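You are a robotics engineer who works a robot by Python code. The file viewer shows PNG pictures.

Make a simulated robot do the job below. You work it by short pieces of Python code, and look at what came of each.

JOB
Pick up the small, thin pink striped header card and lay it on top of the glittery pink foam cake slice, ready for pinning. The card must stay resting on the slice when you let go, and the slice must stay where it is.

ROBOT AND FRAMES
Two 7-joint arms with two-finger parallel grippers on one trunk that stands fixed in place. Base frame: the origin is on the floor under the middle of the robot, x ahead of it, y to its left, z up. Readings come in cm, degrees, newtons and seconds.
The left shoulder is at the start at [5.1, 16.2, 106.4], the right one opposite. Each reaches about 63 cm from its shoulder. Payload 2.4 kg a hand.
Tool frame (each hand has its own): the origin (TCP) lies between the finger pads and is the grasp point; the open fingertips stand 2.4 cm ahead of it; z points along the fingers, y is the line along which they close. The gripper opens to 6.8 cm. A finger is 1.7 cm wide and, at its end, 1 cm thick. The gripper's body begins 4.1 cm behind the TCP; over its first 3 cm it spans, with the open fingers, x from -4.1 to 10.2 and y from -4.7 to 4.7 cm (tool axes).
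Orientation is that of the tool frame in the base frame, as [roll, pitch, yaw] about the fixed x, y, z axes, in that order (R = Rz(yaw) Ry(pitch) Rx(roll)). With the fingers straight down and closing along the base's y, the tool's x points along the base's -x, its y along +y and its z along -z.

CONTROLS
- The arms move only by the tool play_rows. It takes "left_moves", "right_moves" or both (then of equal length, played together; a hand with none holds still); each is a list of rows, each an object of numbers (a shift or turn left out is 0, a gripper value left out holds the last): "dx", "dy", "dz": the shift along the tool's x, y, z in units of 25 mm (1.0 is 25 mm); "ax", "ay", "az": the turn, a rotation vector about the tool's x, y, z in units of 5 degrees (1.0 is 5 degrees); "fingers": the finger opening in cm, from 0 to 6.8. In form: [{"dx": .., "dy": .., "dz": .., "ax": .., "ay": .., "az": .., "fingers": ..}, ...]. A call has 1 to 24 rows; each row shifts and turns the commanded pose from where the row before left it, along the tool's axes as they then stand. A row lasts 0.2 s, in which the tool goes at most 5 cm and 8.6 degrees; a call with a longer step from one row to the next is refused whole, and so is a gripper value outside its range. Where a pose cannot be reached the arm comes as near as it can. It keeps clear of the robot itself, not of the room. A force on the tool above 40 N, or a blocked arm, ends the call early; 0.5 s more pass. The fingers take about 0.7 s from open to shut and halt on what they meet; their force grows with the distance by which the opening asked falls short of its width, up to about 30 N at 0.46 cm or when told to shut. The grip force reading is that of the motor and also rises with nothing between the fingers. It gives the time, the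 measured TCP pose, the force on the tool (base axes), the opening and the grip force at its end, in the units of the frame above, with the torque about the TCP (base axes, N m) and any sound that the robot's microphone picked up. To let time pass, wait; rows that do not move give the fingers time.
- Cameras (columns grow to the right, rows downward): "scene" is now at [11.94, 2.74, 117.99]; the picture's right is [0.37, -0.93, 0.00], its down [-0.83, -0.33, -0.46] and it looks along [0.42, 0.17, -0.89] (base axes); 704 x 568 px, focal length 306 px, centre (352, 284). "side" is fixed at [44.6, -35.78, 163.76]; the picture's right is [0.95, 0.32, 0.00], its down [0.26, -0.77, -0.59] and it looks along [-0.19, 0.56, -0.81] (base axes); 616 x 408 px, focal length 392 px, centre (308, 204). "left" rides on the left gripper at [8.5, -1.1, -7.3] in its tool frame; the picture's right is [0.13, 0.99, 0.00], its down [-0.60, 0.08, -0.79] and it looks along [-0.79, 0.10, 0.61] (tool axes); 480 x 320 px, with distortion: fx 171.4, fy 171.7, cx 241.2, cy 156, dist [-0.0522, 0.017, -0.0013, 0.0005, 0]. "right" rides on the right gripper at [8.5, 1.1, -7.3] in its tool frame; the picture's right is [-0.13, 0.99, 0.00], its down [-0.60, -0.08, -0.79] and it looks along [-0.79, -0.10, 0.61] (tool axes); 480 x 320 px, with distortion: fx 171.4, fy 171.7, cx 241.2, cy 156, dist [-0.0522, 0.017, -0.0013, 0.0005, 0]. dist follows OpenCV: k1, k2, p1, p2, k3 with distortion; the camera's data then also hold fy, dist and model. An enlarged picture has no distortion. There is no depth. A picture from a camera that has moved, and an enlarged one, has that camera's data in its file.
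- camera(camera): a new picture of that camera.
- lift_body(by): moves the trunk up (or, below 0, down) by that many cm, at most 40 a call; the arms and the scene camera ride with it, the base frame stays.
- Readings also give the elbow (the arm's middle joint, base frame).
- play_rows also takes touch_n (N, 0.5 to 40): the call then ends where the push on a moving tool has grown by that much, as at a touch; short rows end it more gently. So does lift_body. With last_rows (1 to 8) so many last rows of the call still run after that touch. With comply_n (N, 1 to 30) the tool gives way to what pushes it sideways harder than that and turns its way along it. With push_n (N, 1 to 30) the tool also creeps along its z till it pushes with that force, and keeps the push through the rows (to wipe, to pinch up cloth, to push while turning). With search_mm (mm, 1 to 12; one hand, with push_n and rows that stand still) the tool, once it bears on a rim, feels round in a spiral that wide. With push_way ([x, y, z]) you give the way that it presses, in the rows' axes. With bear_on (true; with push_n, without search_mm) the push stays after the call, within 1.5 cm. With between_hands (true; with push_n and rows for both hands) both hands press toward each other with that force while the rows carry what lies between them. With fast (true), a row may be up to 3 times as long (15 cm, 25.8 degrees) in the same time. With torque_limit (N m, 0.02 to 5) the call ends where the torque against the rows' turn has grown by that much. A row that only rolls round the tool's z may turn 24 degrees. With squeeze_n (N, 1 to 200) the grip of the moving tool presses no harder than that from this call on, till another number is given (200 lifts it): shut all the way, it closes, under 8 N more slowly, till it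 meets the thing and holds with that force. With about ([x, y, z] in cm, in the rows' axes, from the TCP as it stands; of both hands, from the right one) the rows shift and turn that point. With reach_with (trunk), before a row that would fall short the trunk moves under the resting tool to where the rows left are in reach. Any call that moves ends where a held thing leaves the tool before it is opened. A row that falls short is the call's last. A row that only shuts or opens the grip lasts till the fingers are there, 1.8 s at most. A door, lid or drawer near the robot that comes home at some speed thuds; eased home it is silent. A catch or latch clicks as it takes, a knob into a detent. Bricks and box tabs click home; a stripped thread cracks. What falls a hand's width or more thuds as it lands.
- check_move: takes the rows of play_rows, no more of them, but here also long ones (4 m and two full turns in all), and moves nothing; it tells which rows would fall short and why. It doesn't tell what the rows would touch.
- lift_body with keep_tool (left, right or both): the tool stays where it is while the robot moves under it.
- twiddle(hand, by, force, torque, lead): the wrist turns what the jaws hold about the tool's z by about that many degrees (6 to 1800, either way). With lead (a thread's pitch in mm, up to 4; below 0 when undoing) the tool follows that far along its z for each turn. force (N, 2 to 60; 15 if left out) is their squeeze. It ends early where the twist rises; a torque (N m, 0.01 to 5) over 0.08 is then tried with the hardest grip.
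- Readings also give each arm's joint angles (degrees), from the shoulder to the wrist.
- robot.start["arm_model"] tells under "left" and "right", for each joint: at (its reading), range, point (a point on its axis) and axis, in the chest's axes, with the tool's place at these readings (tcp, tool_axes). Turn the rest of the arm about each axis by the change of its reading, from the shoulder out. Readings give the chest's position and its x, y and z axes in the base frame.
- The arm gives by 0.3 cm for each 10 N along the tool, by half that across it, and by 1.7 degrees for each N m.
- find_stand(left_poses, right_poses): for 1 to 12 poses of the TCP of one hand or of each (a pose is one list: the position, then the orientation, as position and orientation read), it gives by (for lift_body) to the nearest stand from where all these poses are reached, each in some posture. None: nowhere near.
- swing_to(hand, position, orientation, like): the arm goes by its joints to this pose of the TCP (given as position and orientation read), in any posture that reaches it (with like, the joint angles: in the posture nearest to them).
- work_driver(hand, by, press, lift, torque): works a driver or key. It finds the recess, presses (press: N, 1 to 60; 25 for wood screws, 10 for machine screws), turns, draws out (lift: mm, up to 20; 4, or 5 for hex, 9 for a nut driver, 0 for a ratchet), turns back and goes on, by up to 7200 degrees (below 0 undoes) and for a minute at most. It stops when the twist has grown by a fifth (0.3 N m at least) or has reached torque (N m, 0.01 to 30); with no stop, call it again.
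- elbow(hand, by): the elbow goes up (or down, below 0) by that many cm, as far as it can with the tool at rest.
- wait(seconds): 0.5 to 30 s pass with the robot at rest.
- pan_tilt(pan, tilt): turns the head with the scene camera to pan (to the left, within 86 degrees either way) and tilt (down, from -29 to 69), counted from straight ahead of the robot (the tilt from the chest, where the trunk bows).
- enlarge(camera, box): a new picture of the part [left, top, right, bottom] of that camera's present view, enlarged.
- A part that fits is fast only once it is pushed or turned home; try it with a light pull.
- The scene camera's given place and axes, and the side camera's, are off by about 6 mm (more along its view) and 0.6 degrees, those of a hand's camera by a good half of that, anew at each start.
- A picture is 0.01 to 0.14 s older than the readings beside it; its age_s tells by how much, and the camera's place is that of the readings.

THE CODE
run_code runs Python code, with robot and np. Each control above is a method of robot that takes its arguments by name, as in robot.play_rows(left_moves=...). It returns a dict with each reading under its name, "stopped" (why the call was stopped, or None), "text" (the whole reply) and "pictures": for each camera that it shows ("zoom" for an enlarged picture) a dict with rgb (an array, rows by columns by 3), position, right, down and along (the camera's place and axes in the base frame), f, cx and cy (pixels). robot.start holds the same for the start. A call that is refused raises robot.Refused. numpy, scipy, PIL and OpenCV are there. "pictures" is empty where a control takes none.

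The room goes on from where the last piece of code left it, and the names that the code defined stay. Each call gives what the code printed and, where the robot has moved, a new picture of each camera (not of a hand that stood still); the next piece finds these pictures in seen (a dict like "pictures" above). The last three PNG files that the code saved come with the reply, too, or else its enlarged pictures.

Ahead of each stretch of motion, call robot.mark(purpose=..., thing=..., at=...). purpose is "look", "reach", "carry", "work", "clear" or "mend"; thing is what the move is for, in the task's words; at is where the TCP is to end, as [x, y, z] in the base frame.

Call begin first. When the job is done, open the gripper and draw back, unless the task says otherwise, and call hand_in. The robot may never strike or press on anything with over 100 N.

Request:
begin()

```text
The code runs in /workdir/runs/start0.
clock: 0.0
left_position: [24.72, 32.41, 104.69]
left_orientation: [-179.9, -0.1, 180.0]
left_force: [-0.9, 0.1, -0.9]
left_ft_torque: [-0.01, -0.01, -0.01]
left_gripper_width: 6.8
left_finger_force: 0.1
left_joint angles: [32.5, 108.8, 0.5, 115.6, 117.6, -105.2, 25.2]
left_elbow: [4.16, 39.02, 114.36]
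right_position: [32.23, 6.01, 105.21]
right_orientation: [-179.9, 0.1, -180.0]
right_force: [0.2, -0.5, -0.4]
right_ft_torque: [-0.02, 0.02, -0.02]
right_gripper_width: 6.77
right_finger_force: 0.1
right_joint angles: [109.5, 0.9, -66.7, 83.7, -79.6, 114.2, -92.5]
right_elbow: [28.43, -13.93, 112.57]
trunk travel left (down, up): [-27.9, 57.1]
chest position: [3.56, 0.05, 106.62]
chest axes: [[0.9913, -0.0003, -0.1315], [0.0, 1.0, -0.0024], [0.1315, 0.0024, 0.9913]]
head pan, tilt: [21.7, 62.6]
at 0 s; pictures: scene, right, left, side
```

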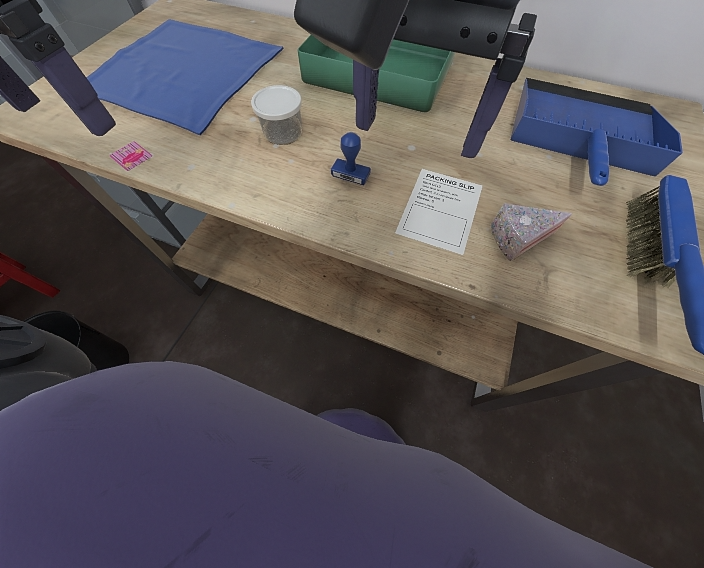

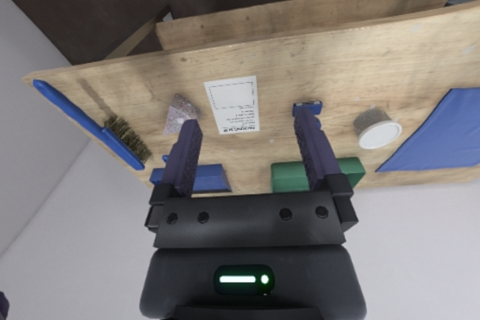

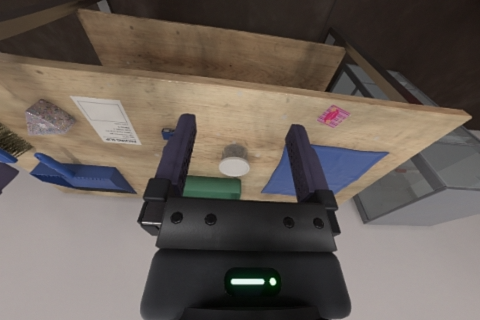

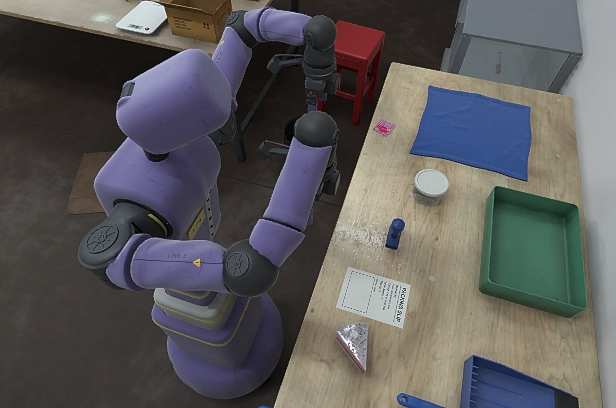

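```python
from PIL import Image
import json
print({k:(v if k not in('pictures','text') else '..') for k,v in robot.start.items()})
Z={}
def zoom(cam,box,name):
    r=robot.enlarge(camera=cam,box=box)
    p=r['pictures']['zoom']; Z[name]=p
    Image.fromarray(p['rgb']).save(name+'.png')
    print(name,{k:v for k,v in p.items() if k!='rgb'},p['rgb'].shape)
    return p
zoom('scene',[95,125,170,185],'sc_card')
zoom('side',[355,105,415,150],'sd_card')
zoom('left',[305,92,365,137],'l_card')
```

```text
{'stopped': None, 'text': '..', 'clock': 0.0, 'left_position': [24.72, 32.41, 104.69], 'left_orientation': [-179.9, -0.1, 180.0], 'left_force': [-0.9, 0.1, -0.9], 'left_ft_torque': [-0.01, -0.01, -0.01], 'left_gripper_width': 6.8, 'left_finger_force': 0.1, 'left_joint angles': [32.5, 108.8, 0.5, 115.6, 117.6, -105.2, 25.2], 'left_elbow': [4.16, 39.02, 114.36], 'right_position': [32.23, 6.01, 105.21], 'right_orientation': [-179.9, 0.1, -180.0], 'right_force': [0.2, -0.5, -0.4], 'right_ft_torque': [-0.02, 0.02, -0.02], 'right_gripper_width': 6.77, 'right_finger_force': 0.1, 'right_joint angles': [109.5, 0.9, -66.7, 83.7, -79.6, 114.2, -92.5], 'right_elbow': [28.43, -13.93, 112.57], 'trunk travel left (down, up)': [-27.9, 57.1], 'chest position': [3.56, 0.05, 106.62], 'chest axes': [[0.9913, -0.0003, -0.1315], [0.0, 1.0, -0.0024], [0.1315, 0.0024, 0.9913]], 'head pan, tilt': [21.7, 62.6], 'pictures': '..', 'arm_model': {'left': {'at': [32.46, 108.82, 0.45, 115.56, 117.62, -105.16, 25.15], 'range': [[-66.0, 170.0], [-23.0, 147.0], [-147.0, 147.0], [2.0, 144.0], [-164.0, 164.0], [-115.0, 115.0], [-172.0, 172.0]], 'point': [[1.54, 9.85, 0.01], [1.54, 15.97, 0.03], [0.28, 22.75, 1.99], [-0.45, 38.58, 8.01], [5.96, 37.91, 11.92], [18.43, 31.73, 17.56], [19.17, 31.76, 12.11]], 'axis':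 [[0.0003, -1.0, -0.0024], [0.8414, -0.001, 0.5404], [0.1746, -0.9458, -0.2737], [0.518, 0.3247, -0.7913], [-0.8308, 0.4113, -0.3751], [-0.4206, -0.9052, -0.0609], [-0.1347, -0.0041, 0.9909]], 'slides': [False, False, False, False, False, False, False], 'tcp': [20.67, 31.8, 1.11], 'tool_axes': [[-0.9909, 0.0, -0.1347], [-0.0006, 1.0, 0.0041], [0.1347, 0.0041, -0.9909]]}, 'right': {'at': [109.5, 0.89, -66.69, 83.71, -79.65, 114.16, -92.47], 'range': [[-66.0, 170.0], [-23.0, 147.0], [-147.0, 147.0], [2.0, 144.0], [-164.0, 164.0], [-115.0, 115.0], [-172.0, 172.0]], 'point': [[1.55, -10.37, -0.03], [1.55, -16.48, -0.05], [8.3, -16.6, 2.37], [23.74, -14.46, 9.03], [26.11, -8.33, 12.72], [25.86, 5.33, 18.94], [26.6, 5.35, 13.49]], 'axis': [[0.0003, -1.0, -0.0024], [0.3379, 0.0024, -0.9412], [0.9411, -0.016, 0.3378], [-0.316, -0.3978, 0.8614], [-0.0167, 0.9101, 0.4141], [-0.99, 0.0431, -0.1346], [0.1349, 0.0036, -0.9909]], 'slides': [False, False, False, False, False, False, False], 'tcp': [28.1, 5.39, 2.49], 'tool_axes': [[-0.9909, 0.0, -0.1349], [-0.0005, 1.0, 0.0036], [0.1349, 0.0036, -0.9909]]}}}
sc_card {'position': array([ 11.94,   2.74, 117.99]), 'right': array([ 3.702e-01, -9.290e-01,  7.000e-04]), 'down': array([-0.8267, -0.3297, -0.456 ]), 'along': array([ 0.4238,  0.1682, -0.89  ]), 'f': 2867.4, 'cx': 2412.4, 'cy': 1494.9, 'age_s': 0.119} (568, 704, 3)
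sd_card {'position': array([ 44.6 , -35.78, 163.76]), 'right': array([0.9483, 0.3174, 0.    ]), 'down': array([ 0.2567, -0.7671, -0.5879]), 'along': array([-0.1866,  0.5575, -0.8089]), 'f': 3550.8, 'cx': -390.1, 'cy': 897.6, 'age_s': 0.121} (408, 616, 3)
l_card {'position': array([ 16.22,  31.23, 112.13]), 'right': array([-1.282e-01,  9.917e-01, -2.000e-04]), 'down': array([0.6054, 0.0784, 0.7921]), 'along': array([ 0.7855,  0.1014, -0.6104]), 'f': 1181.8, 'cx': -419.5, 'cy': 451.5, 'age_s': 0.112} (320, 480, 3)
at 0 s; pictures: sc_card.png, sd_card.png, l_card.png
```

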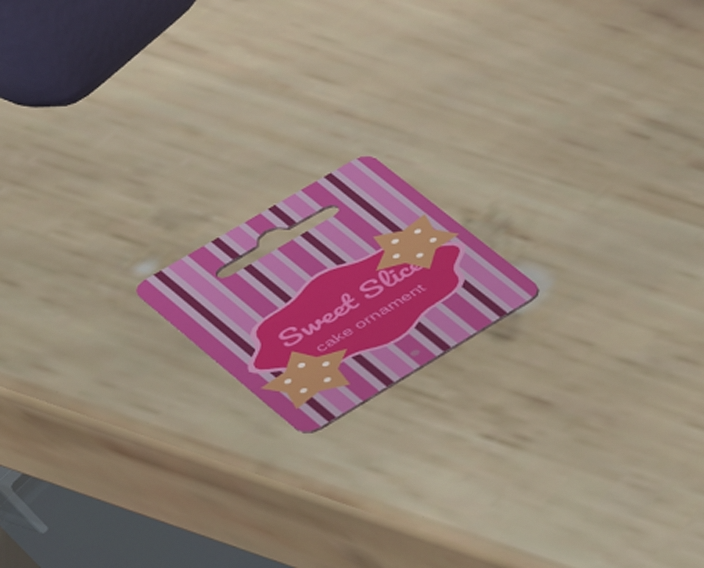

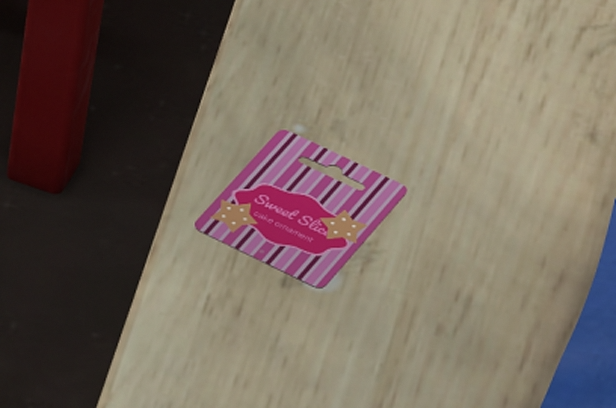

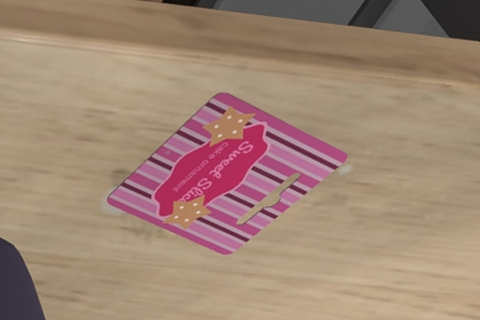

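```python
zoom('scene',[480,190,580,270],'sc_cake')
zoom('side',[310,315,400,380],'sd_cake')
zoom('right',[150,88,225,138],'r_cake')
```

```text
sc_cake {'position': array([ 11.94,   2.74, 117.99]), 'right': array([ 3.702e-01, -9.290e-01,  7.000e-04]), 'down': array([-0.8267, -0.3297, -0.456 ]), 'along': array([ 0.4238,  0.1682, -0.89  ]), 'f': 2150.6, 'cx': -901.1, 'cy': 664.2, 'age_s': 0.119} (568, 704, 3)
sd_cake {'position': array([ 44.6 , -35.78, 163.76]), 'right': array([0.9483, 0.3174, 0.    ]), 'down': array([ 0.2567, -0.7671, -0.5879]), 'along': array([-0.1866,  0.5575, -0.8089]), 'f': 2458.3, 'cx': 13.0, 'cy': -696.7, 'age_s': 0.121} (408, 616, 3)
r_cake {'position': array([ 23.76,   6.88, 112.51]), 'right': array([ 0.128 ,  0.9918, -0.0014]), 'down': array([ 0.6044, -0.0769,  0.793 ]), 'along': array([ 0.7863, -0.1024, -0.6092]), 'f': 1070.4, 'cx': 581.2, 'cy': 431.9, 'age_s': 0.111} (320, 480, 3)
at 0 s; pictures: sc_cake.png, sd_cake.png, r_cake.png
```

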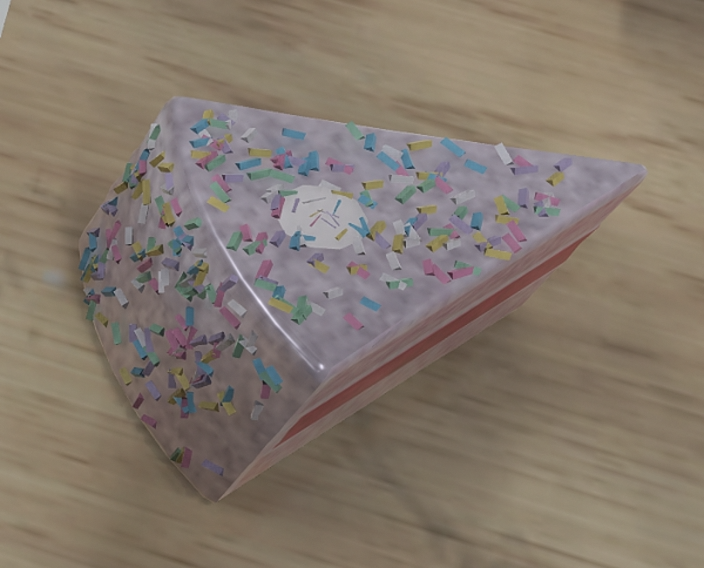

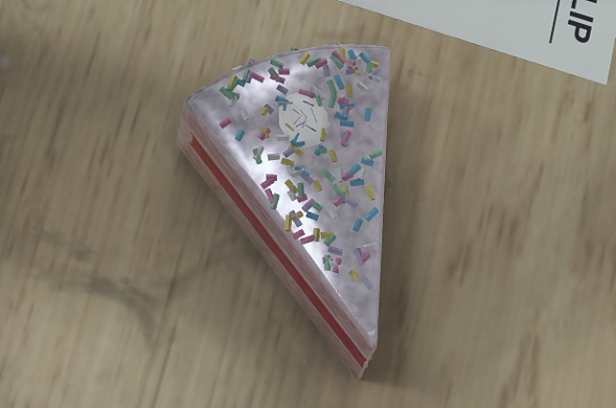

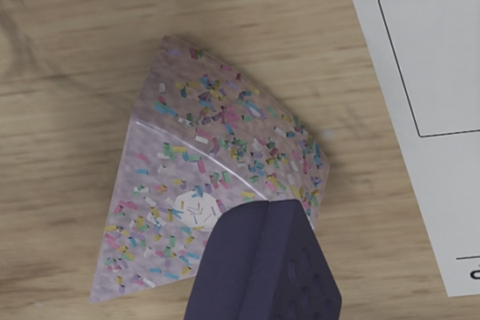

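```python
np.set_printoptions(precision=2,suppress=True,linewidth=150)
def ray(p,u,v):
    d=p['right']*(u-p['cx'])/p['f']+p['down']*(v-p['cy'])/p['f']+p['along']
    return np.array(p['position'],float),d/np.linalg.norm(d)
def tri(obs):
    A=np.zeros((3,3));b=np.zeros(3);rs=[]
    for n,u,v in obs:
        o,d=ray(Z[n],u,v);M=np.eye(3)-np.outer(d,d);A+=M;b+=M@o;rs.append((o,M))
    x=np.linalg.solve(A,b)
    return x,np.array([np.linalg.norm(M@(x-o)) for o,M in rs])
def onz(n,u,v,z):
    o,d=ray(Z[n],u,v);return o+d*(z-o[2])/d[2]
card={'TL':[('sc_card',132,288),('sd_card',280,127),('l_card',353,156)],
'TR':[('sc_card',367,151),('sd_card',411,187),('l_card',229,258)],
'BR':[('sc_card',543,293),('sd_card',323,292),('l_card',102,203)],
'BL':[('sc_card',305,437),('sd_card',192,227),('l_card',221,89)],
'hole':[('sc_card',273,238),('sd_card',334,172),('l_card',272,201)]}
for k,o in card.items():
    print(k,*tri(o),'|',tri(o[:2])[0],tri(o[::2])[0],tri(o[1:])[0])
cake={'tip':[('sc_cake',647,166),('sd_cake',375,350),('r_cake',90,303)],
'near':[('sc_cake',324,373),('sd_cake',186,101),('r_cake',134,119)],
'far':[('sc_cake',174,96),('sd_cake',389,46)],
'sticker':[('sc_cake',323,216),('sd_cake',302,120),('r_cake',197,210)],
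'nearbot':[('sc_cake',217,504),('sd_cake',179,143),('r_cake',167,35)],
'farbot':[('sc_cake',78,245),('r_cake',330,165)]}
for k,o in cake.items():
    print(k,*tri(o))
```

```text
TL [37.16 58.83 81.16] [0.58 0.36 0.27] | [37.09 58.4  81.33] [38.6  61.   79.11] [36.97 58.74 81.63]
TR [41.94 57.47 81.04] [0.56 0.34 0.26] | [41.85 57.07 81.19] [43.41 59.26 79.26] [41.74 57.44 81.45]
BR [40.14 51.87 80.92] [0.49 0.27 0.31] | [40.02 51.52 81.03] [41.29 53.11 79.48] [39.98 51.83 81.34]
BL [35.39 53.33 81.02] [0.51 0.31 0.26] | [35.3  52.93 81.19] [36.46 54.78 79.39] [35.23 53.25 81.48]
hole [39.33 57.46 81.01] [0.53 0.31 0.27] | [39.24 57.05 81.17] [40.69 59.28 79.24] [39.15 57.4  81.43]
tip [ 49.38 -15.02  84.74] [0.23 0.14 0.34]
near [41.84 -9.65 84.89] [0.26 0.13 0.34]
far [47.39 -6.09 85.14] [0.15 0.15]
sticker [45.49 -9.12 85.01] [0.26 0.09 0.3 ]
nearbot [41.8  -9.67 80.44] [0.34 0.09 0.34]
farbot [50.21 -6.93 77.3 ] [0.02 0.02]
at 0 s; pictures: none, as the robot has not moved
```

```python
from scipy.spatial.transform import Rotation as Rot
for yaw in [180-17,180+73,180-107,-17]:
  for y2 in [180-50,180+40,180-140]:
    try:
        r=robot.find_stand(left_poses=[[38.6,55.3,83.2,180,0,yaw],[38.6,55.3,92,180,0,yaw],[45.8,-9.8,87.4,180,0,y2],[45.8,-9.8,94,180,0,y2]])
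        print(yaw,y2,r['text'])
    except robot.Refused as e: print(e)
zoom('scene',[60,85,135,145],'sc_lf')
zoom('scene',[335,85,410,145],'sc_rf1')
zoom('scene',[440,110,515,170],'sc_rf2')
```

```text
163 130 by: None
163 220 by: None
163 40 by: None
253 130 by: None
253 220 by: None
253 40 by: None
73 130 by: None
73 220 by: None
73 40 by: None
-17 130 by: None
-17 220 by: None
-17 40 by: None
sc_lf {'position': array([ 11.94,   2.74, 117.99]), 'right': array([ 0.37, -0.93,  0.  ]), 'down': array([-0.83, -0.33, -0.46]), 'along': array([ 0.42,  0.17, -0.89]), 'f': 2867.4, 'cx': 2740.9, 'cy': 1870.3, 'age_s': 0.119} (568, 704, 3)
sc_rf1 {'position': array([ 11.94,   2.74, 117.99]), 'right': array([ 0.37, -0.93,  0.  ]), 'down': array([-0.83, -0.33, -0.46]), 'along': array([ 0.42,  0.17, -0.89]), 'f': 2867.4, 'cx': 159.6, 'cy': 1870.3, 'age_s': 0.119} (568, 704, 3)
sc_rf2 {'position': array([ 11.94,   2.74, 117.99]), 'right': array([ 0.37, -0.93,  0.  ]), 'down': array([-0.83, -0.33, -0.46]), 'along': array([ 0.42,  0.17, -0.89]), 'f': 2867.4, 'cx': -826.0, 'cy': 1635.7, 'age_s': 0.119} (568, 704, 3)
at 0 s; pictures: scene, side, sc_lf.png, sc_rf1.png, sc_rf2.png
```

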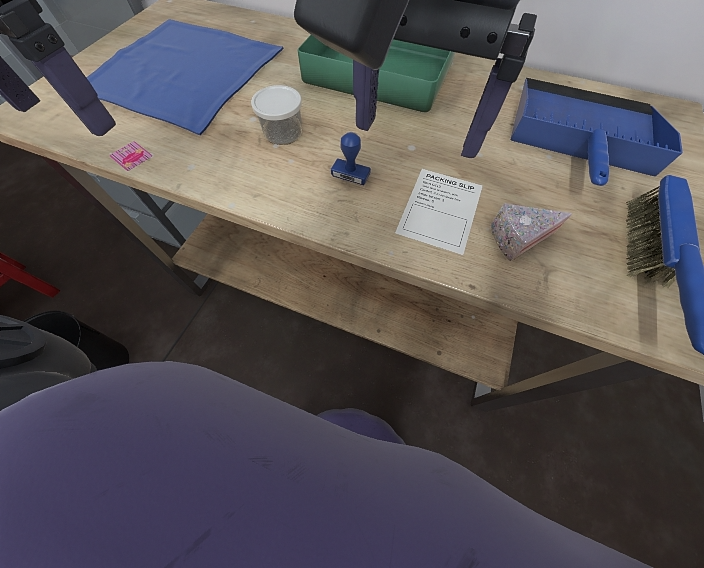

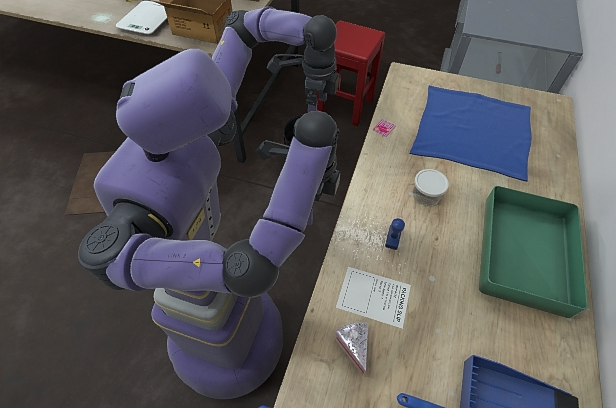

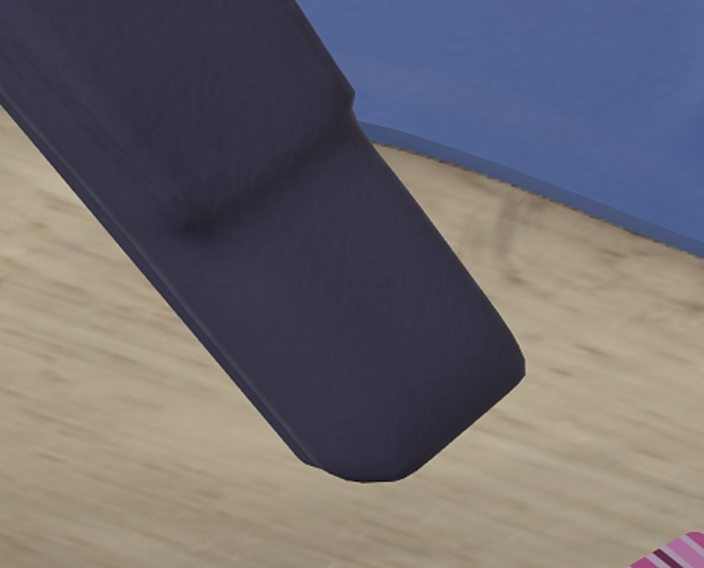

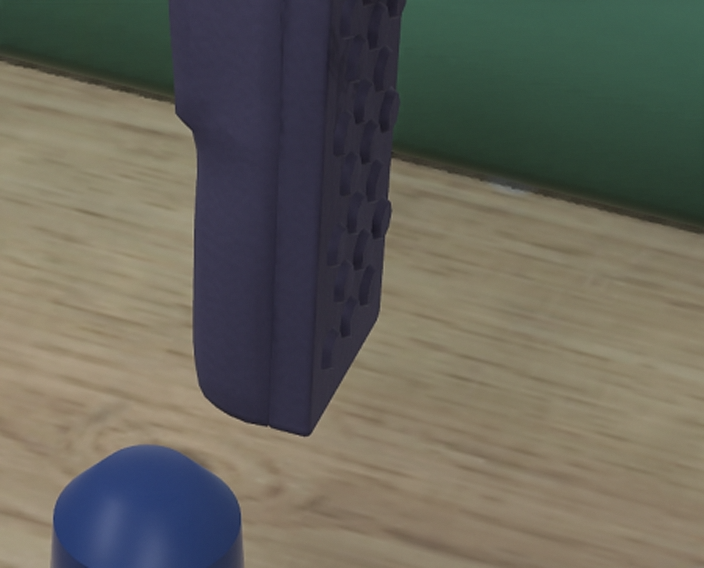

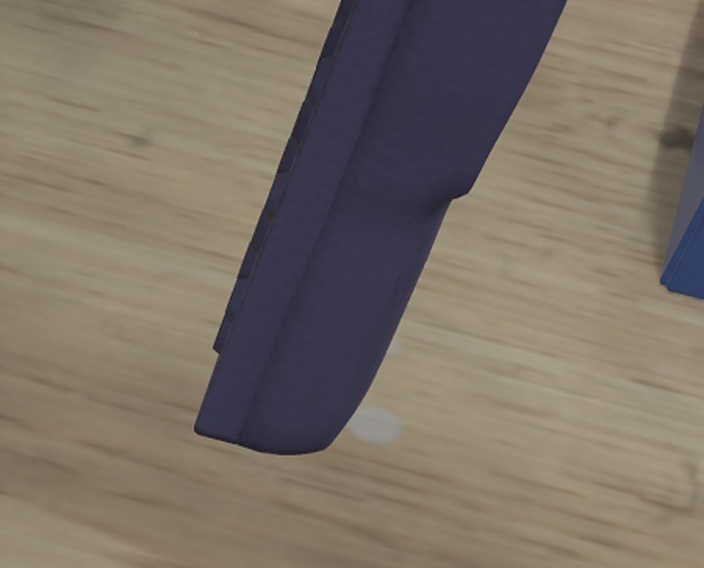

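```python
def fs(lp=None,rp=None):
    kw={}
    if lp: kw['left_poses']=[[float(x) for x in p] for p in lp]
    if rp: kw['right_poses']=[[float(x) for x in p] for p in rp]
    try: return robot.find_stand(**kw)['text']
    except robot.Refused as e: return 'ref '+str(e)
def Rtool(head,lean,side=0):
    # head: azimuth of -tool x (deg); lean: fingers tip toward that azimuth; side: about tool x
    R0=np.diag([-1.,1,-1])
    return Rot.from_euler('z',head,degrees=True).as_matrix()@Rot.from_euler('y',-lean,degrees=True).as_matrix()@R0@Rot.from_euler('x',side,degrees=True).as_matrix()
def pose(p,R): return list(p)+list(Rot.from_matrix(R).as_euler('xyz',degrees=True))
print(Rtool(73,20))
for head in [73,-17]:
  for lean in [0,5,10,15,20,25,30,40]:
    print('card',head,lean,fs([pose([38.6,55.3,83.2],Rtool(head,lean))]))
for head in [-60,-30,0,30]:
  for lean in [0,10,20,30]:
    print('cake',head,lean,fs([pose([45.8,-9.8,87.4],Rtool(head,lean))]))
Z['scene0']=robot.start['pictures']['scene'];Z['side0']=robot.start['pictures']['side']
print(onz('sd_card',235,0,81),onz('sd_card',101,408,81),onz('sc_card',0,378,81),onz('sc_card',480,560,81),onz('l_card',0,38,81),onz('l_card',480,84,81))
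print(onz('side0',276,400,80.6),onz('side0',392,64,81))
```

```text
[[-0.27 -0.96  0.1 ]
 [-0.9   0.29  0.33]
 [-0.34  0.   -0.94]]
card 73 0 by: None
card 73 5 by: None
card 73 10 by: None
card 73 15 by: None
card 73 20 by: None
card 73 25 by: -10.0
card 73 30 by: -10.0
card 73 40 by: -10.0
card -17 0 by: None
card -17 5 by: None
card -17 10 by: None
card -17 15 by: None
card -17 20 by: None
card -17 25 by: None
card -17 30 by: None
card -17 40 by: None
cake -60 0 by: None
cake -60 10 by: None
cake -60 20 by: 0.0
cake -60 30 by: 0.0
cake -30 0 by: None
cake -30 10 by: None
cake -30 20 by: 0.0
cake -30 30 by: 0.0
cake 0 0 by: None
cake 0 10 by: None
cake 0 20 by: 0.0
cake 0 30 by: 0.0
cake 30 0 by: None
cake 30 10 by: None
cake 30 20 by: None
cake 30 30 by: None
[34.   65.41 81.  ] [34.27 44.63 81.  ] [34.48 58.68 81.  ] [34.07 47.71 81.  ] [34.74 46.17 81.  ] [34.37 61.45 81.  ]
[ 34.38 -24.65  80.6 ] [34.24 88.6  81.  ]
at 0 s; pictures: scene, side
```

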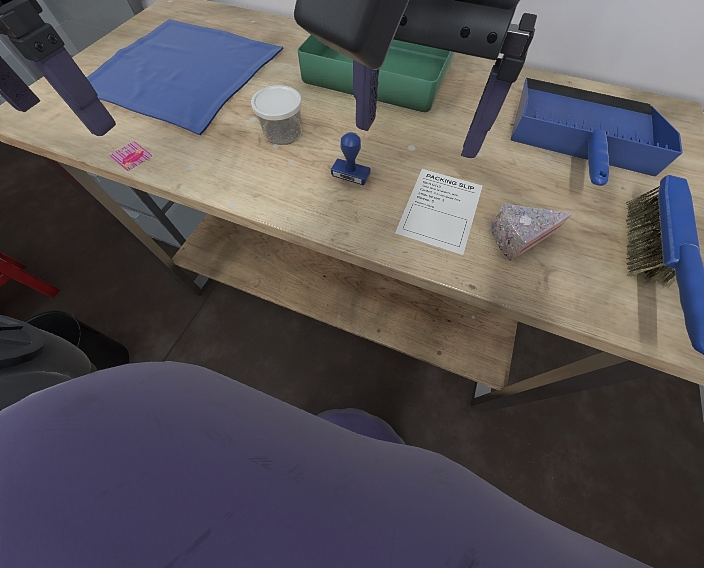

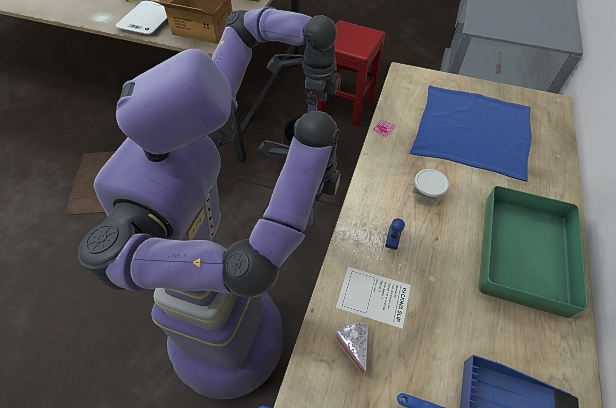

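```python
from scipy.optimize import least_squares
from scipy.spatial.transform import Slerp
AM=robot.start['arm_model']; last=robot.start
def fk(hand,q,rd=None):
    rd=rd or last
    m=AM[hand];R=np.eye(3);t=np.zeros(3);pts=[]
    for i in range(7):
        a=np.array(m['axis'][i]);p=np.array(m['point'][i])
        pts.append(R@p+t)
        Ri=Rot.from_rotvec(a/np.linalg.norm(a)*np.radians(q[i]-m['at'][i])).as_matrix()
        t=R@(p-Ri@p)+t;R=R@Ri
    C=np.array(rd['chest axes']).T;c=np.array(rd['chest position'])
    return C@(R@np.array(m['tcp'])+t)+c,C@R@np.array(m['tool_axes']).T,np.array([C@p+c for p in pts])
def ik(hand,p,R,q0):
    rg=np.array(AM[hand]['range'])
    def f(q):
        pp,RR,_=fk(hand,q)
        return np.r_[pp-p,20*Rot.from_matrix(RR@R.T).as_rotvec(),0.002*(q-q0)]
    s=least_squares(f,np.clip(q0,rg[:,0]+.1,rg[:,1]-.1),bounds=(rg[:,0],rg[:,1]))
    return s.x,np.linalg.norm(s.fun[:6])
def cur(hand,rd=None):
    rd=rd or last
    return np.array(rd[hand+'_position'],float),Rot.from_euler('xyz',rd[hand+'_orientation'],degrees=True).as_matrix()
def torows(p,R,poses,fingers=None):
    rows=[]
    for pp,RR in poses:
        d=R.T@(pp-p)/2.5;a=np.degrees(Rot.from_matrix(R.T@RR).as_rotvec())/5
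        row=dict(zip(['dx','dy','dz','ax','ay','az'],[float(x) for x in np.r_[d,a]]))
        if fingers is not None: row['fingers']=fingers
        rows.append(row);p,R=pp,RR
    return rows
from math import comb
def path(p0,R0,p1,R1,n,ctrl=()):
    P=[np.array(p0,float)]+[np.array(c,float) for c in ctrl]+[np.array(p1,float)];k=len(P)-1
    sl=Slerp([0,1],Rot.from_matrix([R0,R1]));out=[]
    for i in range(1,n+1):
        t=i/n;s=t*t*(3-2*t)
        out.append((sum(comb(k,j)*s**j*(1-s)**(k-j)*P[j] for j in range(k+1)),sl(s).as_matrix()))
    return out
print(fk('left',AM['left']['at'])[:2])
FL=np.diag([-1.,-1,1])
for flip in (0,1):
  for lean in (25,28,30):
    Rg=Rtool(73,lean)@(FL if flip else np.eye(3));tip=np.array([-.85 if flip else .85,0,2.4])
    pg=np.array([38.6,55.3,80.8])-Rg@tip
    q=np.array(AM['left']['at'])
    for pp,RR in path(*cur('left'),pg,Rg,12): q,e=ik('left',pp,RR,q)
    print(flip,lean,'card',q,round(e,2),fk('left',q)[2][3])
    for head in (-50,-35,-20):
        Rp=Rtool(head,lean)@(FL if flip else np.eye(3));pl=np.array([45.8,-9.6,85.1])-Rp@tip
        q2=q.copy()
        for pp,RR in path(pg,Rg,pl,Rp,16,[pg+[0,0,12],pl+[0,0,10]]): q2,e=ik('left',pp,RR,q2)
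        print('    cake',head,q2,round(e,2),fk('left',q2)[2][3])
for lean in (25,28,30):
    Rg=Rtool(73,lean);pg=np.array([38.6,55.3,80.6])-Rg@np.array([.85,0,2.4])
    Rp=Rtool(-35,lean);pl=np.array([45.8,-9.6,85.0])-Rp@np.array([.85,0,2.4])
    print(lean,robot.check_move(left_moves=torows(*cur('left'),[(pg+[0,0,4],Rg),(pg,Rg),(pg+[0,0,8],Rg),(pl+[0,0,6],Rp),(pl,Rp)]),
       right_moves=torows(*cur('right'),[(np.array([27,-32,104.]),cur('right')[1])]*5))['text'])
```

```text
(array([ 24.2 ,  31.85, 104.93]), array([[-1., -0.,  0.],
       [-0.,  1.,  0.],
       [-0.,  0., -1.]]))
0 25 card [ 65.06  53.75 -29.99  30.29  36.02 -70.43  42.8 ] 0.0 [ 19.15  34.54 100.22]
    cake -50 [ 73.96  -1.98 -60.04  66.12  52.09 -80.83   6.63] 0.0 [27.48 12.92 98.17]
    cake -35 [ 73.73  -3.25 -61.77  68.28  45.34 -83.2   24.75] 0.0 [27.35 12.36 98.05]
    cake -20 [ 74.07  -5.98 -63.11  67.32  39.43 -86.74  41.14] 0.0 [27.19 11.2  98.21]
0 28 card [ 58.78  56.41 -29.54  39.67  36.23 -70.98  48.58] 0.0 [17.7  35.23 99.28]
    cake -50 [ 72.48   0.42 -60.4   70.43  51.48 -78.5    8.11] 0.0 [27.35 13.92 97.53]
    cake -35 [ 72.36  -1.04 -62.46  72.74  43.83 -81.36  26.74] 0.0 [27.24 13.26 97.44]
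    cake -20 [ 72.82  -4.11 -64.13  71.71  37.31 -85.62  43.37] 0.0 [27.11 11.95 97.63]
0 30 card [ 55.69  57.76 -29.67  44.22  35.93 -70.75  51.96] 0.0 [16.95 35.56 98.91]
    cake -50 [ 71.57   1.96 -60.7   73.05  51.06 -76.8    9.03] 0.0 [27.24 14.56 97.15]
    cake -35 [ 71.52   0.36 -62.98  75.47  42.74 -80.02  28.03] 0.0 [27.15 13.84 97.07]
    cake -20 [ 72.05  -2.94 -64.84  74.38  35.82 -84.8   44.81] 0.0 [27.05 12.43 97.27]
1 25 card [ -66.    130.42    0.01   44.39  142.95  -36.76 -132.03] 1.02 [ 20.7   34.22 108.35]
    cake -50 [ -66.    147.     63.63  108.06   82.95  -33.05 -150.34] 11.84 [ 25.86  27.07 111.43]
    cake -35 [ -66.    147.     64.29  109.94   75.16  -36.39 -130.33] 12.3 [ 25.86  27.06 111.45]
    cake -20 [ -66.    147.     65.1   111.49   70.38  -40.64 -112.95] 13.06 [ 25.86  27.05 111.49]
1 28 card [ -66.    130.88    0.03   46.09  137.66  -34.4  -126.73] 0.58 [ 20.84  34.1  108.4 ]
    cake -50 [ -66.    147.     62.93  108.45   80.25  -31.05 -148.16] 11.34 [ 25.87  27.08 111.4 ]
    cake -35 [ -66.    147.     63.67  110.59   71.43  -35.04 -127.41] 11.86 [ 25.86  27.07 111.43]
    cake -20 [ -66.    147.     64.58  112.35   66.39  -39.98 -110.04] 12.74 [ 25.86  27.06 111.47]
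1 30 card [ -66.    131.05    0.39   47.33  133.    -33.02 -122.35] 0.31 [ 20.9   34.04 108.41]
    cake -50 [ -66.    147.     62.43  108.71   78.23  -29.71 -146.49] 11.02 [ 25.87  27.09 111.37]
    cake -35 [ -66.    147.     63.23  111.03   68.75  -34.18 -125.28] 11.59 [ 25.87  27.08 111.41]
    cake -20 [ -66.    147.     64.21  112.93   63.63  -39.6  -108.01] 12.54 [ 25.86  27.06 111.45]
25 every row is in reach
28 every row is in reach
30 every row is in reach
at 0 s; pictures: scene, side
```

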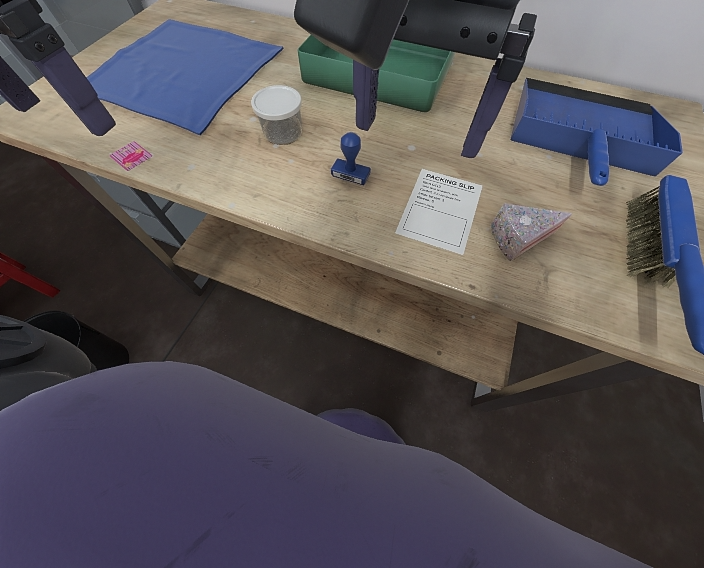

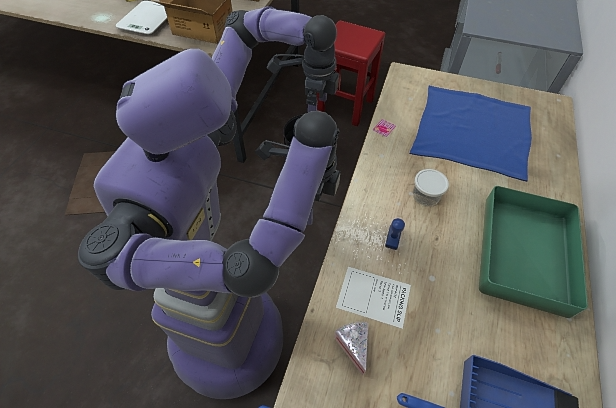

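```python
zoom('left',[160,100,220,140],'l_f1')
zoom('left',[268,110,328,150],'l_f2')
def proj(p,X):
    d=np.array(X)-p['position'];return np.array([p['cx']+p['f']*(d@p['right'])/(d@p['along']),p['cy']+p['f']*(d@p['down'])/(d@p['along'])])
p,R=cur('left')
for n,s in(('l_f1',-1),('l_f2',1)):
    print(n,[proj(Z[n],p+R@np.array([x,s*3.4,2.4])) for x in(.85,-.85)])
p,R=cur('right')
for n,s in(('sc_rf1',1),('sc_rf2',-1)):
    print(n,[proj(Z[n],p+R@np.array([x,s*3.4,2.4])) for x in(.85,-.85)])
zoom('side',[245,40,365,120],'sd_lh')
```

```text
l_f1 {'position': array([ 16.22,  31.23, 112.13]), 'right': array([-0.13,  0.99, -0.  ]), 'down': array([0.61, 0.08, 0.79]), 'along': array([ 0.79,  0.1 , -0.61]), 'f': 1343.3, 'cx': 646.5, 'cy': 444.8, 'age_s': 0.112} (320, 480, 3)
l_f2 {'position': array([ 16.22,  31.23, 112.13]), 'right': array([-0.13,  0.99, -0.  ]), 'down': array([0.61, 0.08, 0.79]), 'along': array([ 0.79,  0.1 , -0.61]), 'f': 1343.3, 'cx': -210.2, 'cy': 365.6, 'age_s': 0.112} (320, 480, 3)
l_f1 [array([283.49,  64.69]), array([298.17, 208.57])]
l_f2 [array([172.98,  63.08]), array([114.7, 192.2])]
sc_rf1 [array([284.32, 448.19]), array([357. , 320.5])]
sc_rf2 [array([139.16, 433.23]), array([188.7 , 291.95])]
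sd_lh {'position': array([ 44.6 , -35.78, 163.76]), 'right': array([0.95, 0.32, 0.  ]), 'down': array([ 0.26, -0.77, -0.59]), 'along': array([-0.19,  0.56, -0.81]), 'f': 1997.3, 'cx': 323.3, 'cy': 836.4, 'age_s': 0.121} (408, 616, 3)
at 0 s; pictures: l_f1.png, l_f2.png, sd_lh.png
```

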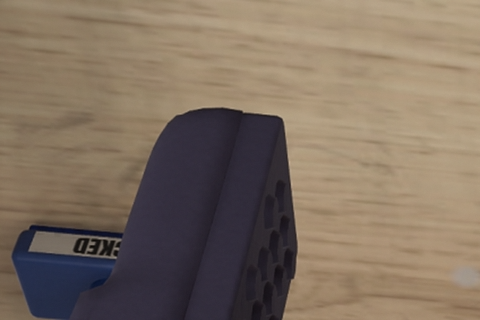

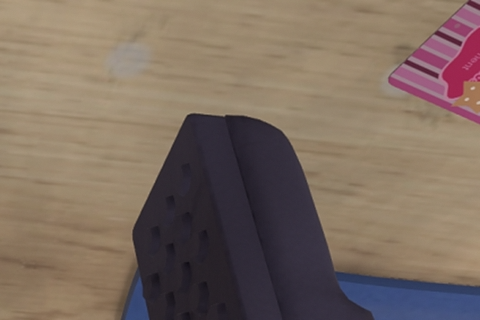

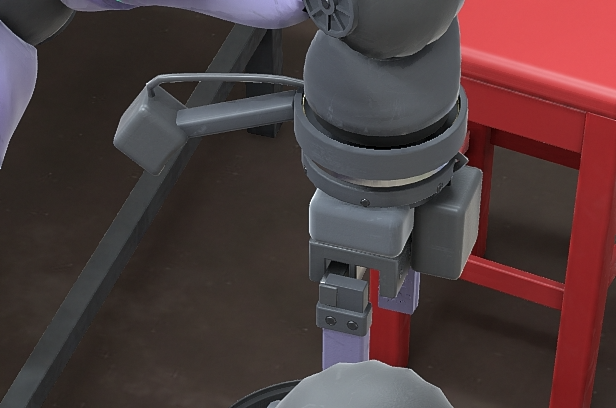

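```python
TIP=np.array([.85,0,2.4])
HP={n:cur('left') for n in('l_card','l_f1','l_f2')}; HP['r_cake']=cur('right')
Rg=Rtool(72.7,25);pre=np.array([38.6,55.2,84.3])-Rg@TIP
p,R=cur('left');pr,Rr=cur('right')
L=torows(p,R,path(p,R,pre,Rg,16,[pre+[-1,-2,9]]))
Rm=torows(pr,Rr,path(pr,Rr,[28,-30,104],Rr,16))
print(max(np.linalg.norm([r['ax'],r['ay'],r['az']])*5 for r in L),max(np.linalg.norm([r['dx'],r['dy'],r['dz']])*2.5 for r in L+Rm))
c=robot.check_move(left_moves=L,right_moves=Rm)['text'];print(c)
if 'every row' in c:
    robot.mark(purpose='reach',thing='pink striped header card',at=[float(x) for x in pre])
    last=robot.play_rows(left_moves=L,right_moves=Rm);print(last['text']);print(pose(pre,Rg))
    CMD=(pre,Rg)
```

```text
7.121759862314093 3.4209377538020718
every row is in reach
clock: 4.3
left_position: [38.4, 54.83, 86.91]
left_orientation: [-179.8, 25.2, -107.4]
left_force: [0.3, 0.6, 0.9]
left_ft_torque: [0.0, 0.0, 0.0]
left_gripper_width: 6.8
left_finger_force: 0.1
left_joint angles: [-60.1, 122.2, 19.6, 45.8, 115.7, -49.0, 54.5]
left_elbow: [18.26, 36.01, 109.31]
right_position: [27.85, -30.13, 104.03]
right_orientation: [-179.9, 0.0, -180.0]
right_force: [1.0, 0.0, 0.4]
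right_ft_torque: [-0.02, -0.03, 0.01]
right_gripper_width: 6.77
right_finger_force: 0.0
right_joint angles: [140.3, 81.0, -101.1, 112.5, -70.9, 116.0, -144.8]
right_elbow: [10.23, -39.39, 110.17]
left joints allow a turn about the tool's z of: [230.0, -130.0]
right joints allow a turn about the tool's z of: [300.0, -20.0]
trunk travel left (down, up): [-27.9, 57.1]
chest position: [3.61, 0.05, 106.63]
chest axes: [[0.9913, -0.0001, -0.1318], [0.0, 1.0, -0.0006], [0.1318, 0.0006, 0.9913]]
head pan, tilt: [21.7, 62.6]
[np.float64(38.52746366375541), np.float64(54.96711263653104), np.float64(86.83436421136756), np.float64(179.99999999999997), np.float64(24.999999999999996), np.float64(-107.30000000000001)]
at 4 s; pictures: scene, right, left, side
```

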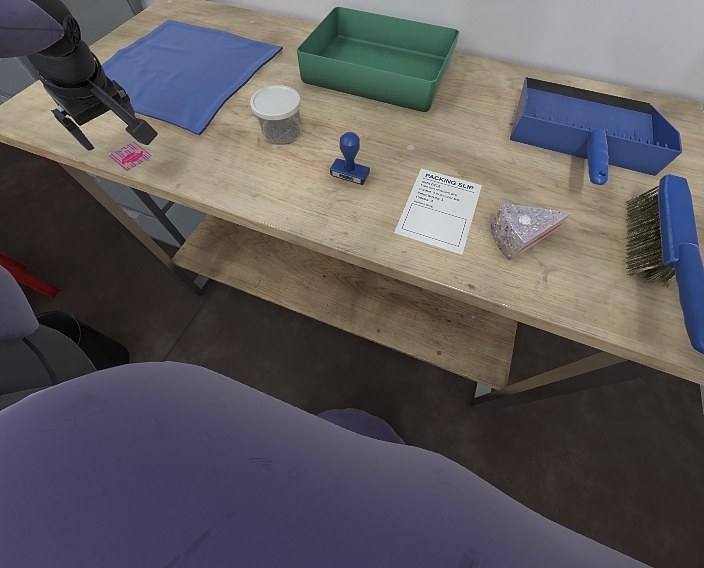

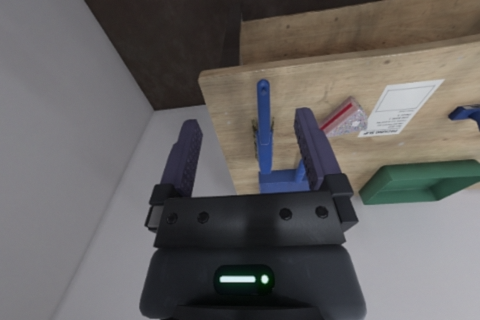

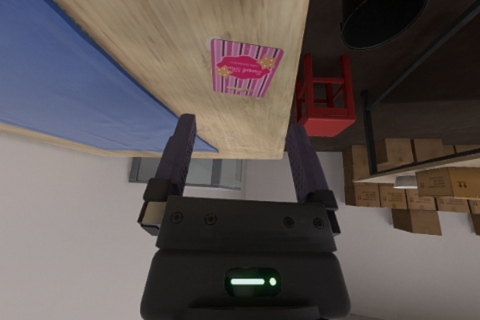

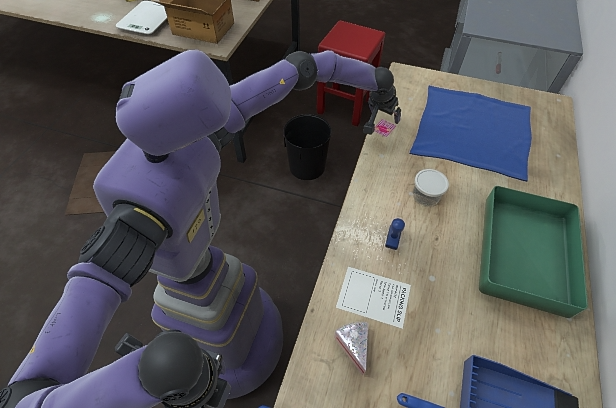

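```python
def zoom(cam,box,name):
    r=robot.enlarge(camera=cam,box=box)
    p=r['pictures']['zoom']; Z[name]=p; p['cam']=cam; p['L']=cur('left');p['Rr']=cur('right')
    Image.fromarray(p['rgb']).save(name+'.png')
    return p
zoom('left',[190,28,304,104],'l2')
zoom('scene',[65,105,165,185],'sc2')
zoom('side',[350,97,420,143],'sd2')
p,R=cur('left')
for n in('sc2','sd2'):
    print(n,[proj(Z[n],p+R@np.array([x,s*3.4,2.4])) for s in(1,-1) for x in(.85,-.85)])
pg=np.array([38.6,55.2,80.7])-Rg@TIP
Rp=Rtool(-35,25);pl=np.array([45.8,-9.6,85.0])-Rp@TIP
print(robot.check_move(left_moves=torows(*CMD,[(pg,Rg),(pg+[0,0,4],Rg)]+path(pg+[0,0,4],Rg,pl+[0,0,3],Rp,20,[pg+[0,-5,13],pl+[0,8,9]])+[(pl,Rp)]))['text'])
```

```text
sc2 [array([210.58, 314.39]), array([150.37, 257.74]), array([475.17, 161.21]), array([418.81, 106.61])]
sd2 [array([226.95, 172.66]), array([252.7 , 131.52]), array([404.39, 253.41]), array([430.45, 211.32])]
left hand would fall short: row 1, 15, 16, 17, 18, 19, 20, 21, 22, 23 (row 1: joint 1 at its end (1 is at the shoulder); short by 0.8 cm and 0.0 degrees; another posture of the arm reaches the last pose; with reach_with the robot looks for a place from which the rows are in reach)
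at 4 s; pictures: scene, side, l2.png, sc2.png, sd2.png
```

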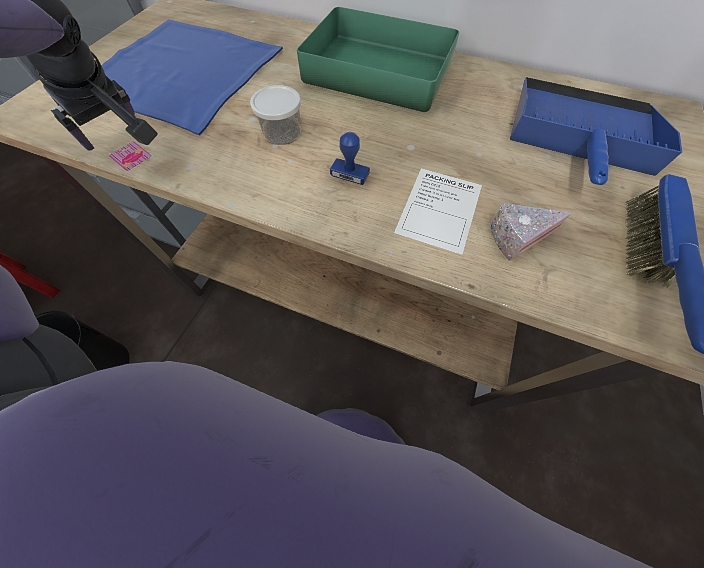

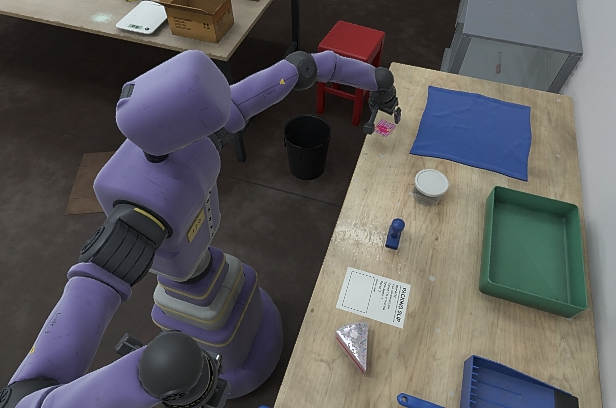

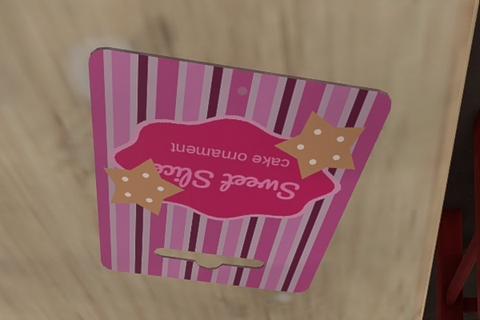

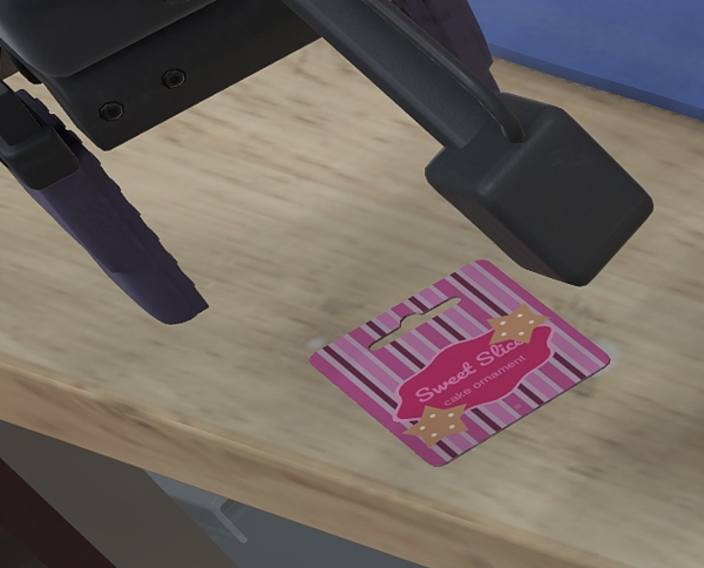

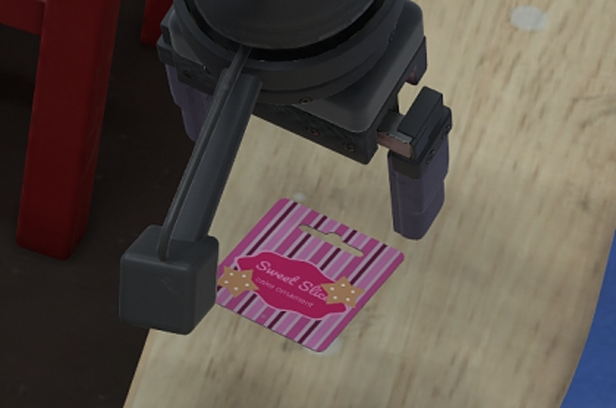

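```python
for n in Z:
    if 'cam' not in Z[n]:
        Z[n]['cam']={'sc':'scene','sd':'side','si':'side','l_':'left','r_':'right'}[n[:2]]
        Z[n]['L']=cur('left',robot.start);Z[n]['Rr']=cur('right',robot.start)
OBS={k:list(v) for k,v in {**card,**cake}.items() if k!='farbot'}
OBS['TL']+=[('l2',305,294)];OBS['TR']+=[('l2',101,269)];OBS['BR']+=[('l2',87.5,48)];OBS['BL']+=[('l2',396,93)];OBS['hole']+=[('l2',209,260)]
# finger corners: picture,hand,side,which x,u,v
FO=[('l_f1','L',-1,1,282,116),('l_f1','L',-1,-1,297,255),('l_f2','L',1,1,189,113),('l_f2','L',1,-1,133,235),
('sc_rf1','Rr',1,1,310,436),('sc_rf1','Rr',1,-1,380,314),('sc_rf2','Rr',-1,1,194,432),('sc2','L',1,1,209,307),('sd2','L',-1,1,394,233)]
cams=['scene','side','left','right']
def cproj(n,X,c):
    p=Z[n];M=np.array([p['right'],p['down'],p['along']]);k=c[cams.index(p['cam'])]
    d=Rot.from_rotvec(k[3:]).apply(M@(X-p['position'])-k[:3])
    return np.array([p['cx']+p['f']*d[0]/d[2],p['cy']+p['f']*d[1]/d[2]]),d[2]
def bundle():
    keys=list(OBS);x0=np.r_[np.zeros(24),[.8,3.4,2.4],np.concatenate([tri(OBS[k])[0] for k in keys])]
    def f(x):
        c=x[:24].reshape(4,6);g=x[24:27];P=x[27:].reshape(-1,3);r=[]
        for i in range(4):
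            s=1 if i<2 else .6
            r+=list(c[i,:3]/(.45*s))+list(c[i,3:]/np.radians(.45*s))
        r+=list((g-[.8,3.42,2.4])/[.05,.05,.05])
        for k,X in zip(keys,P):
            for n,u,v in OBS[k]:
                q,d=cproj(n,X,c);r+=list((q-[u,v])*d/Z[n]['f']/.06)
        for n,h,s,w,u,v in FO:
            pp,RR=Z[n][h];q,d=cproj(n,pp+RR@(g*[w,s,1]),c);r+=list((q-[u,v])*d/Z[n]['f']/(.03 if Z[n]['cam'] in('left','right') else .07))
        zs=[P[keys.index(k),2] for k in('TL','TR','BR','BL','hole')]
        r+=list((np.array(zs)-np.mean(zs))/.01)+[(P[keys.index('nearbot'),2]+.08-np.mean(zs))/.08]
        return np.array(r)
    s=least_squares(f,x0);print('rms',np.sqrt(np.mean(s.fun**2)))
    sd=np.sqrt(np.diag(np.linalg.inv(s.jac.T@s.jac)))
    return s.x[:24].reshape(4,6),s.x[24:27],dict(zip(keys,s.x[27:].reshape(-1,3))),sd[27:].reshape(-1,3)
CAL,G,PT,sd=bundle();print(CAL*[1,1,1,57.3,57.3,57.3],G)
for (k,v),s in zip(PT.items(),sd): print(k,v,s)
cc=np.mean([PT[k] for k in('TL','TR','BR','BL')],0);print('centre',cc)
for a,b in(('TL','BL'),('TR','BR'),('TR','TL'),('BR','BL')):
    d=PT[a]-PT[b];print(a,b,np.linalg.norm(d),np.degrees(np.arctan2(d[1],d[0])))
for lean in (25,27,29,31,33):
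    Rg2=Rtool(72.7,lean);pg=cc-[0,0,.4]-Rg2@TIP
    print(lean,robot.check_move(left_moves=torows(*CMD,path(*CMD,pg,Rg2,8)))['text'],ik('left',pg,Rg2,np.array(last['left_joint angles'])))
```

```text
rms 0.4738767089502688
[[-0.23 -0.01  0.17 -0.05 -0.02  0.24]
 [ 0.19 -0.07  0.1   0.37 -0.19  0.02]
 [-0.03 -0.4  -0.06 -0.17  0.22 -0.06]
 [-0.11 -0.04  0.02 -0.05  0.06  0.01]] [0.83 3.5  2.39]
TL [37.62 59.73 79.91] [0.04 0.13 0.11]
TR [42.42 58.21 79.91] [0.06 0.13 0.11]
BR [40.55 52.45 79.91] [0.05 0.1  0.11]
BL [35.76 54.   79.91] [0.04 0.11 0.11]
hole [39.75 58.18 79.91] [0.05 0.13 0.11]
tip [ 49.86 -15.19  84.29] [0.19 0.16 0.15]
near [42.28 -9.79 84.37] [0.17 0.14 0.14]
far [48.04 -6.03 84.44] [0.17 0.13 0.15]
sticker [45.95 -9.25 84.49] [0.18 0.14 0.14]
nearbot [42.24 -9.83 79.84] [0.18 0.14 0.13]
centre [39.09 56.1  79.91]
TL BL 6.022222065906561 72.06264603755366
TR BR 6.050297513259118 72.00490532310833
TR TL 5.0366235843537295 -17.617016783395766
BR BL 5.030447583365529 -17.93636424490661
25 left hand would fall short: row 4, 5, 6, 7 (row 4: joint 1 at its end (1 is at the shoulder); short by 0.6 cm and 0.0 degrees; another posture of the arm reaches the last pose; with reach_with the robot looks for a place from which the rows are in reach) (array([-66.  , 129.43,   0.08,  46.85, 140.81, -32.89,  49.44]), np.float64(2.218072611637304))
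27 left hand would fall short: row 5, 6, 7 (row 5: joint 1 at its end (1 is at the shoulder); short by 0.9 cm and 0.0 degrees; another posture of the arm reaches the last pose; with reach_with the robot looks for a place from which the rows are in reach) (array([-66.  , 129.71,   0.08,  47.92, 137.11, -31.38,  53.13]), np.float64(1.9362882679933036))
29 left hand would fall short: row 5, 6, 7 (row 5: joint 1 at its end (1 is at the shoulder); short by 0.3 cm and 0.0 degrees; another posture of the arm reaches the last pose; with reach_with the robot looks for a place from which the rows are in reach) (array([-66.  , 129.98,   0.07,  49.06, 132.89, -29.94,  57.35]), np.float64(1.6757250552643967))
31 left hand would fall short: row 6, 7 (row 6: joint 1 at its end (1 is at the shoulder); short by 0.6 cm and 1.0 degrees; another posture of the arm reaches the last pose; with reach_with the robot looks for a place from which the rows are in reach) (array([-66.  , 130.25,   0.06,  50.27, 128.1 , -28.6 ,  62.17]), np.float64(1.4384259254635312))
33 left hand would fall short: row 7 (row 7: joint 1 at its end (1 is at the shoulder); short by 0.7 cm and 1.0 degrees; another posture of the arm reaches the last pose; with reach_with the robot looks for a place from which the rows are in reach) (array([-66.  , 130.51,   0.05,  51.55, 122.68, -27.42,  67.64]), np.float64(1.2265214368232231))
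at 4 s; pictures: scene, side
```

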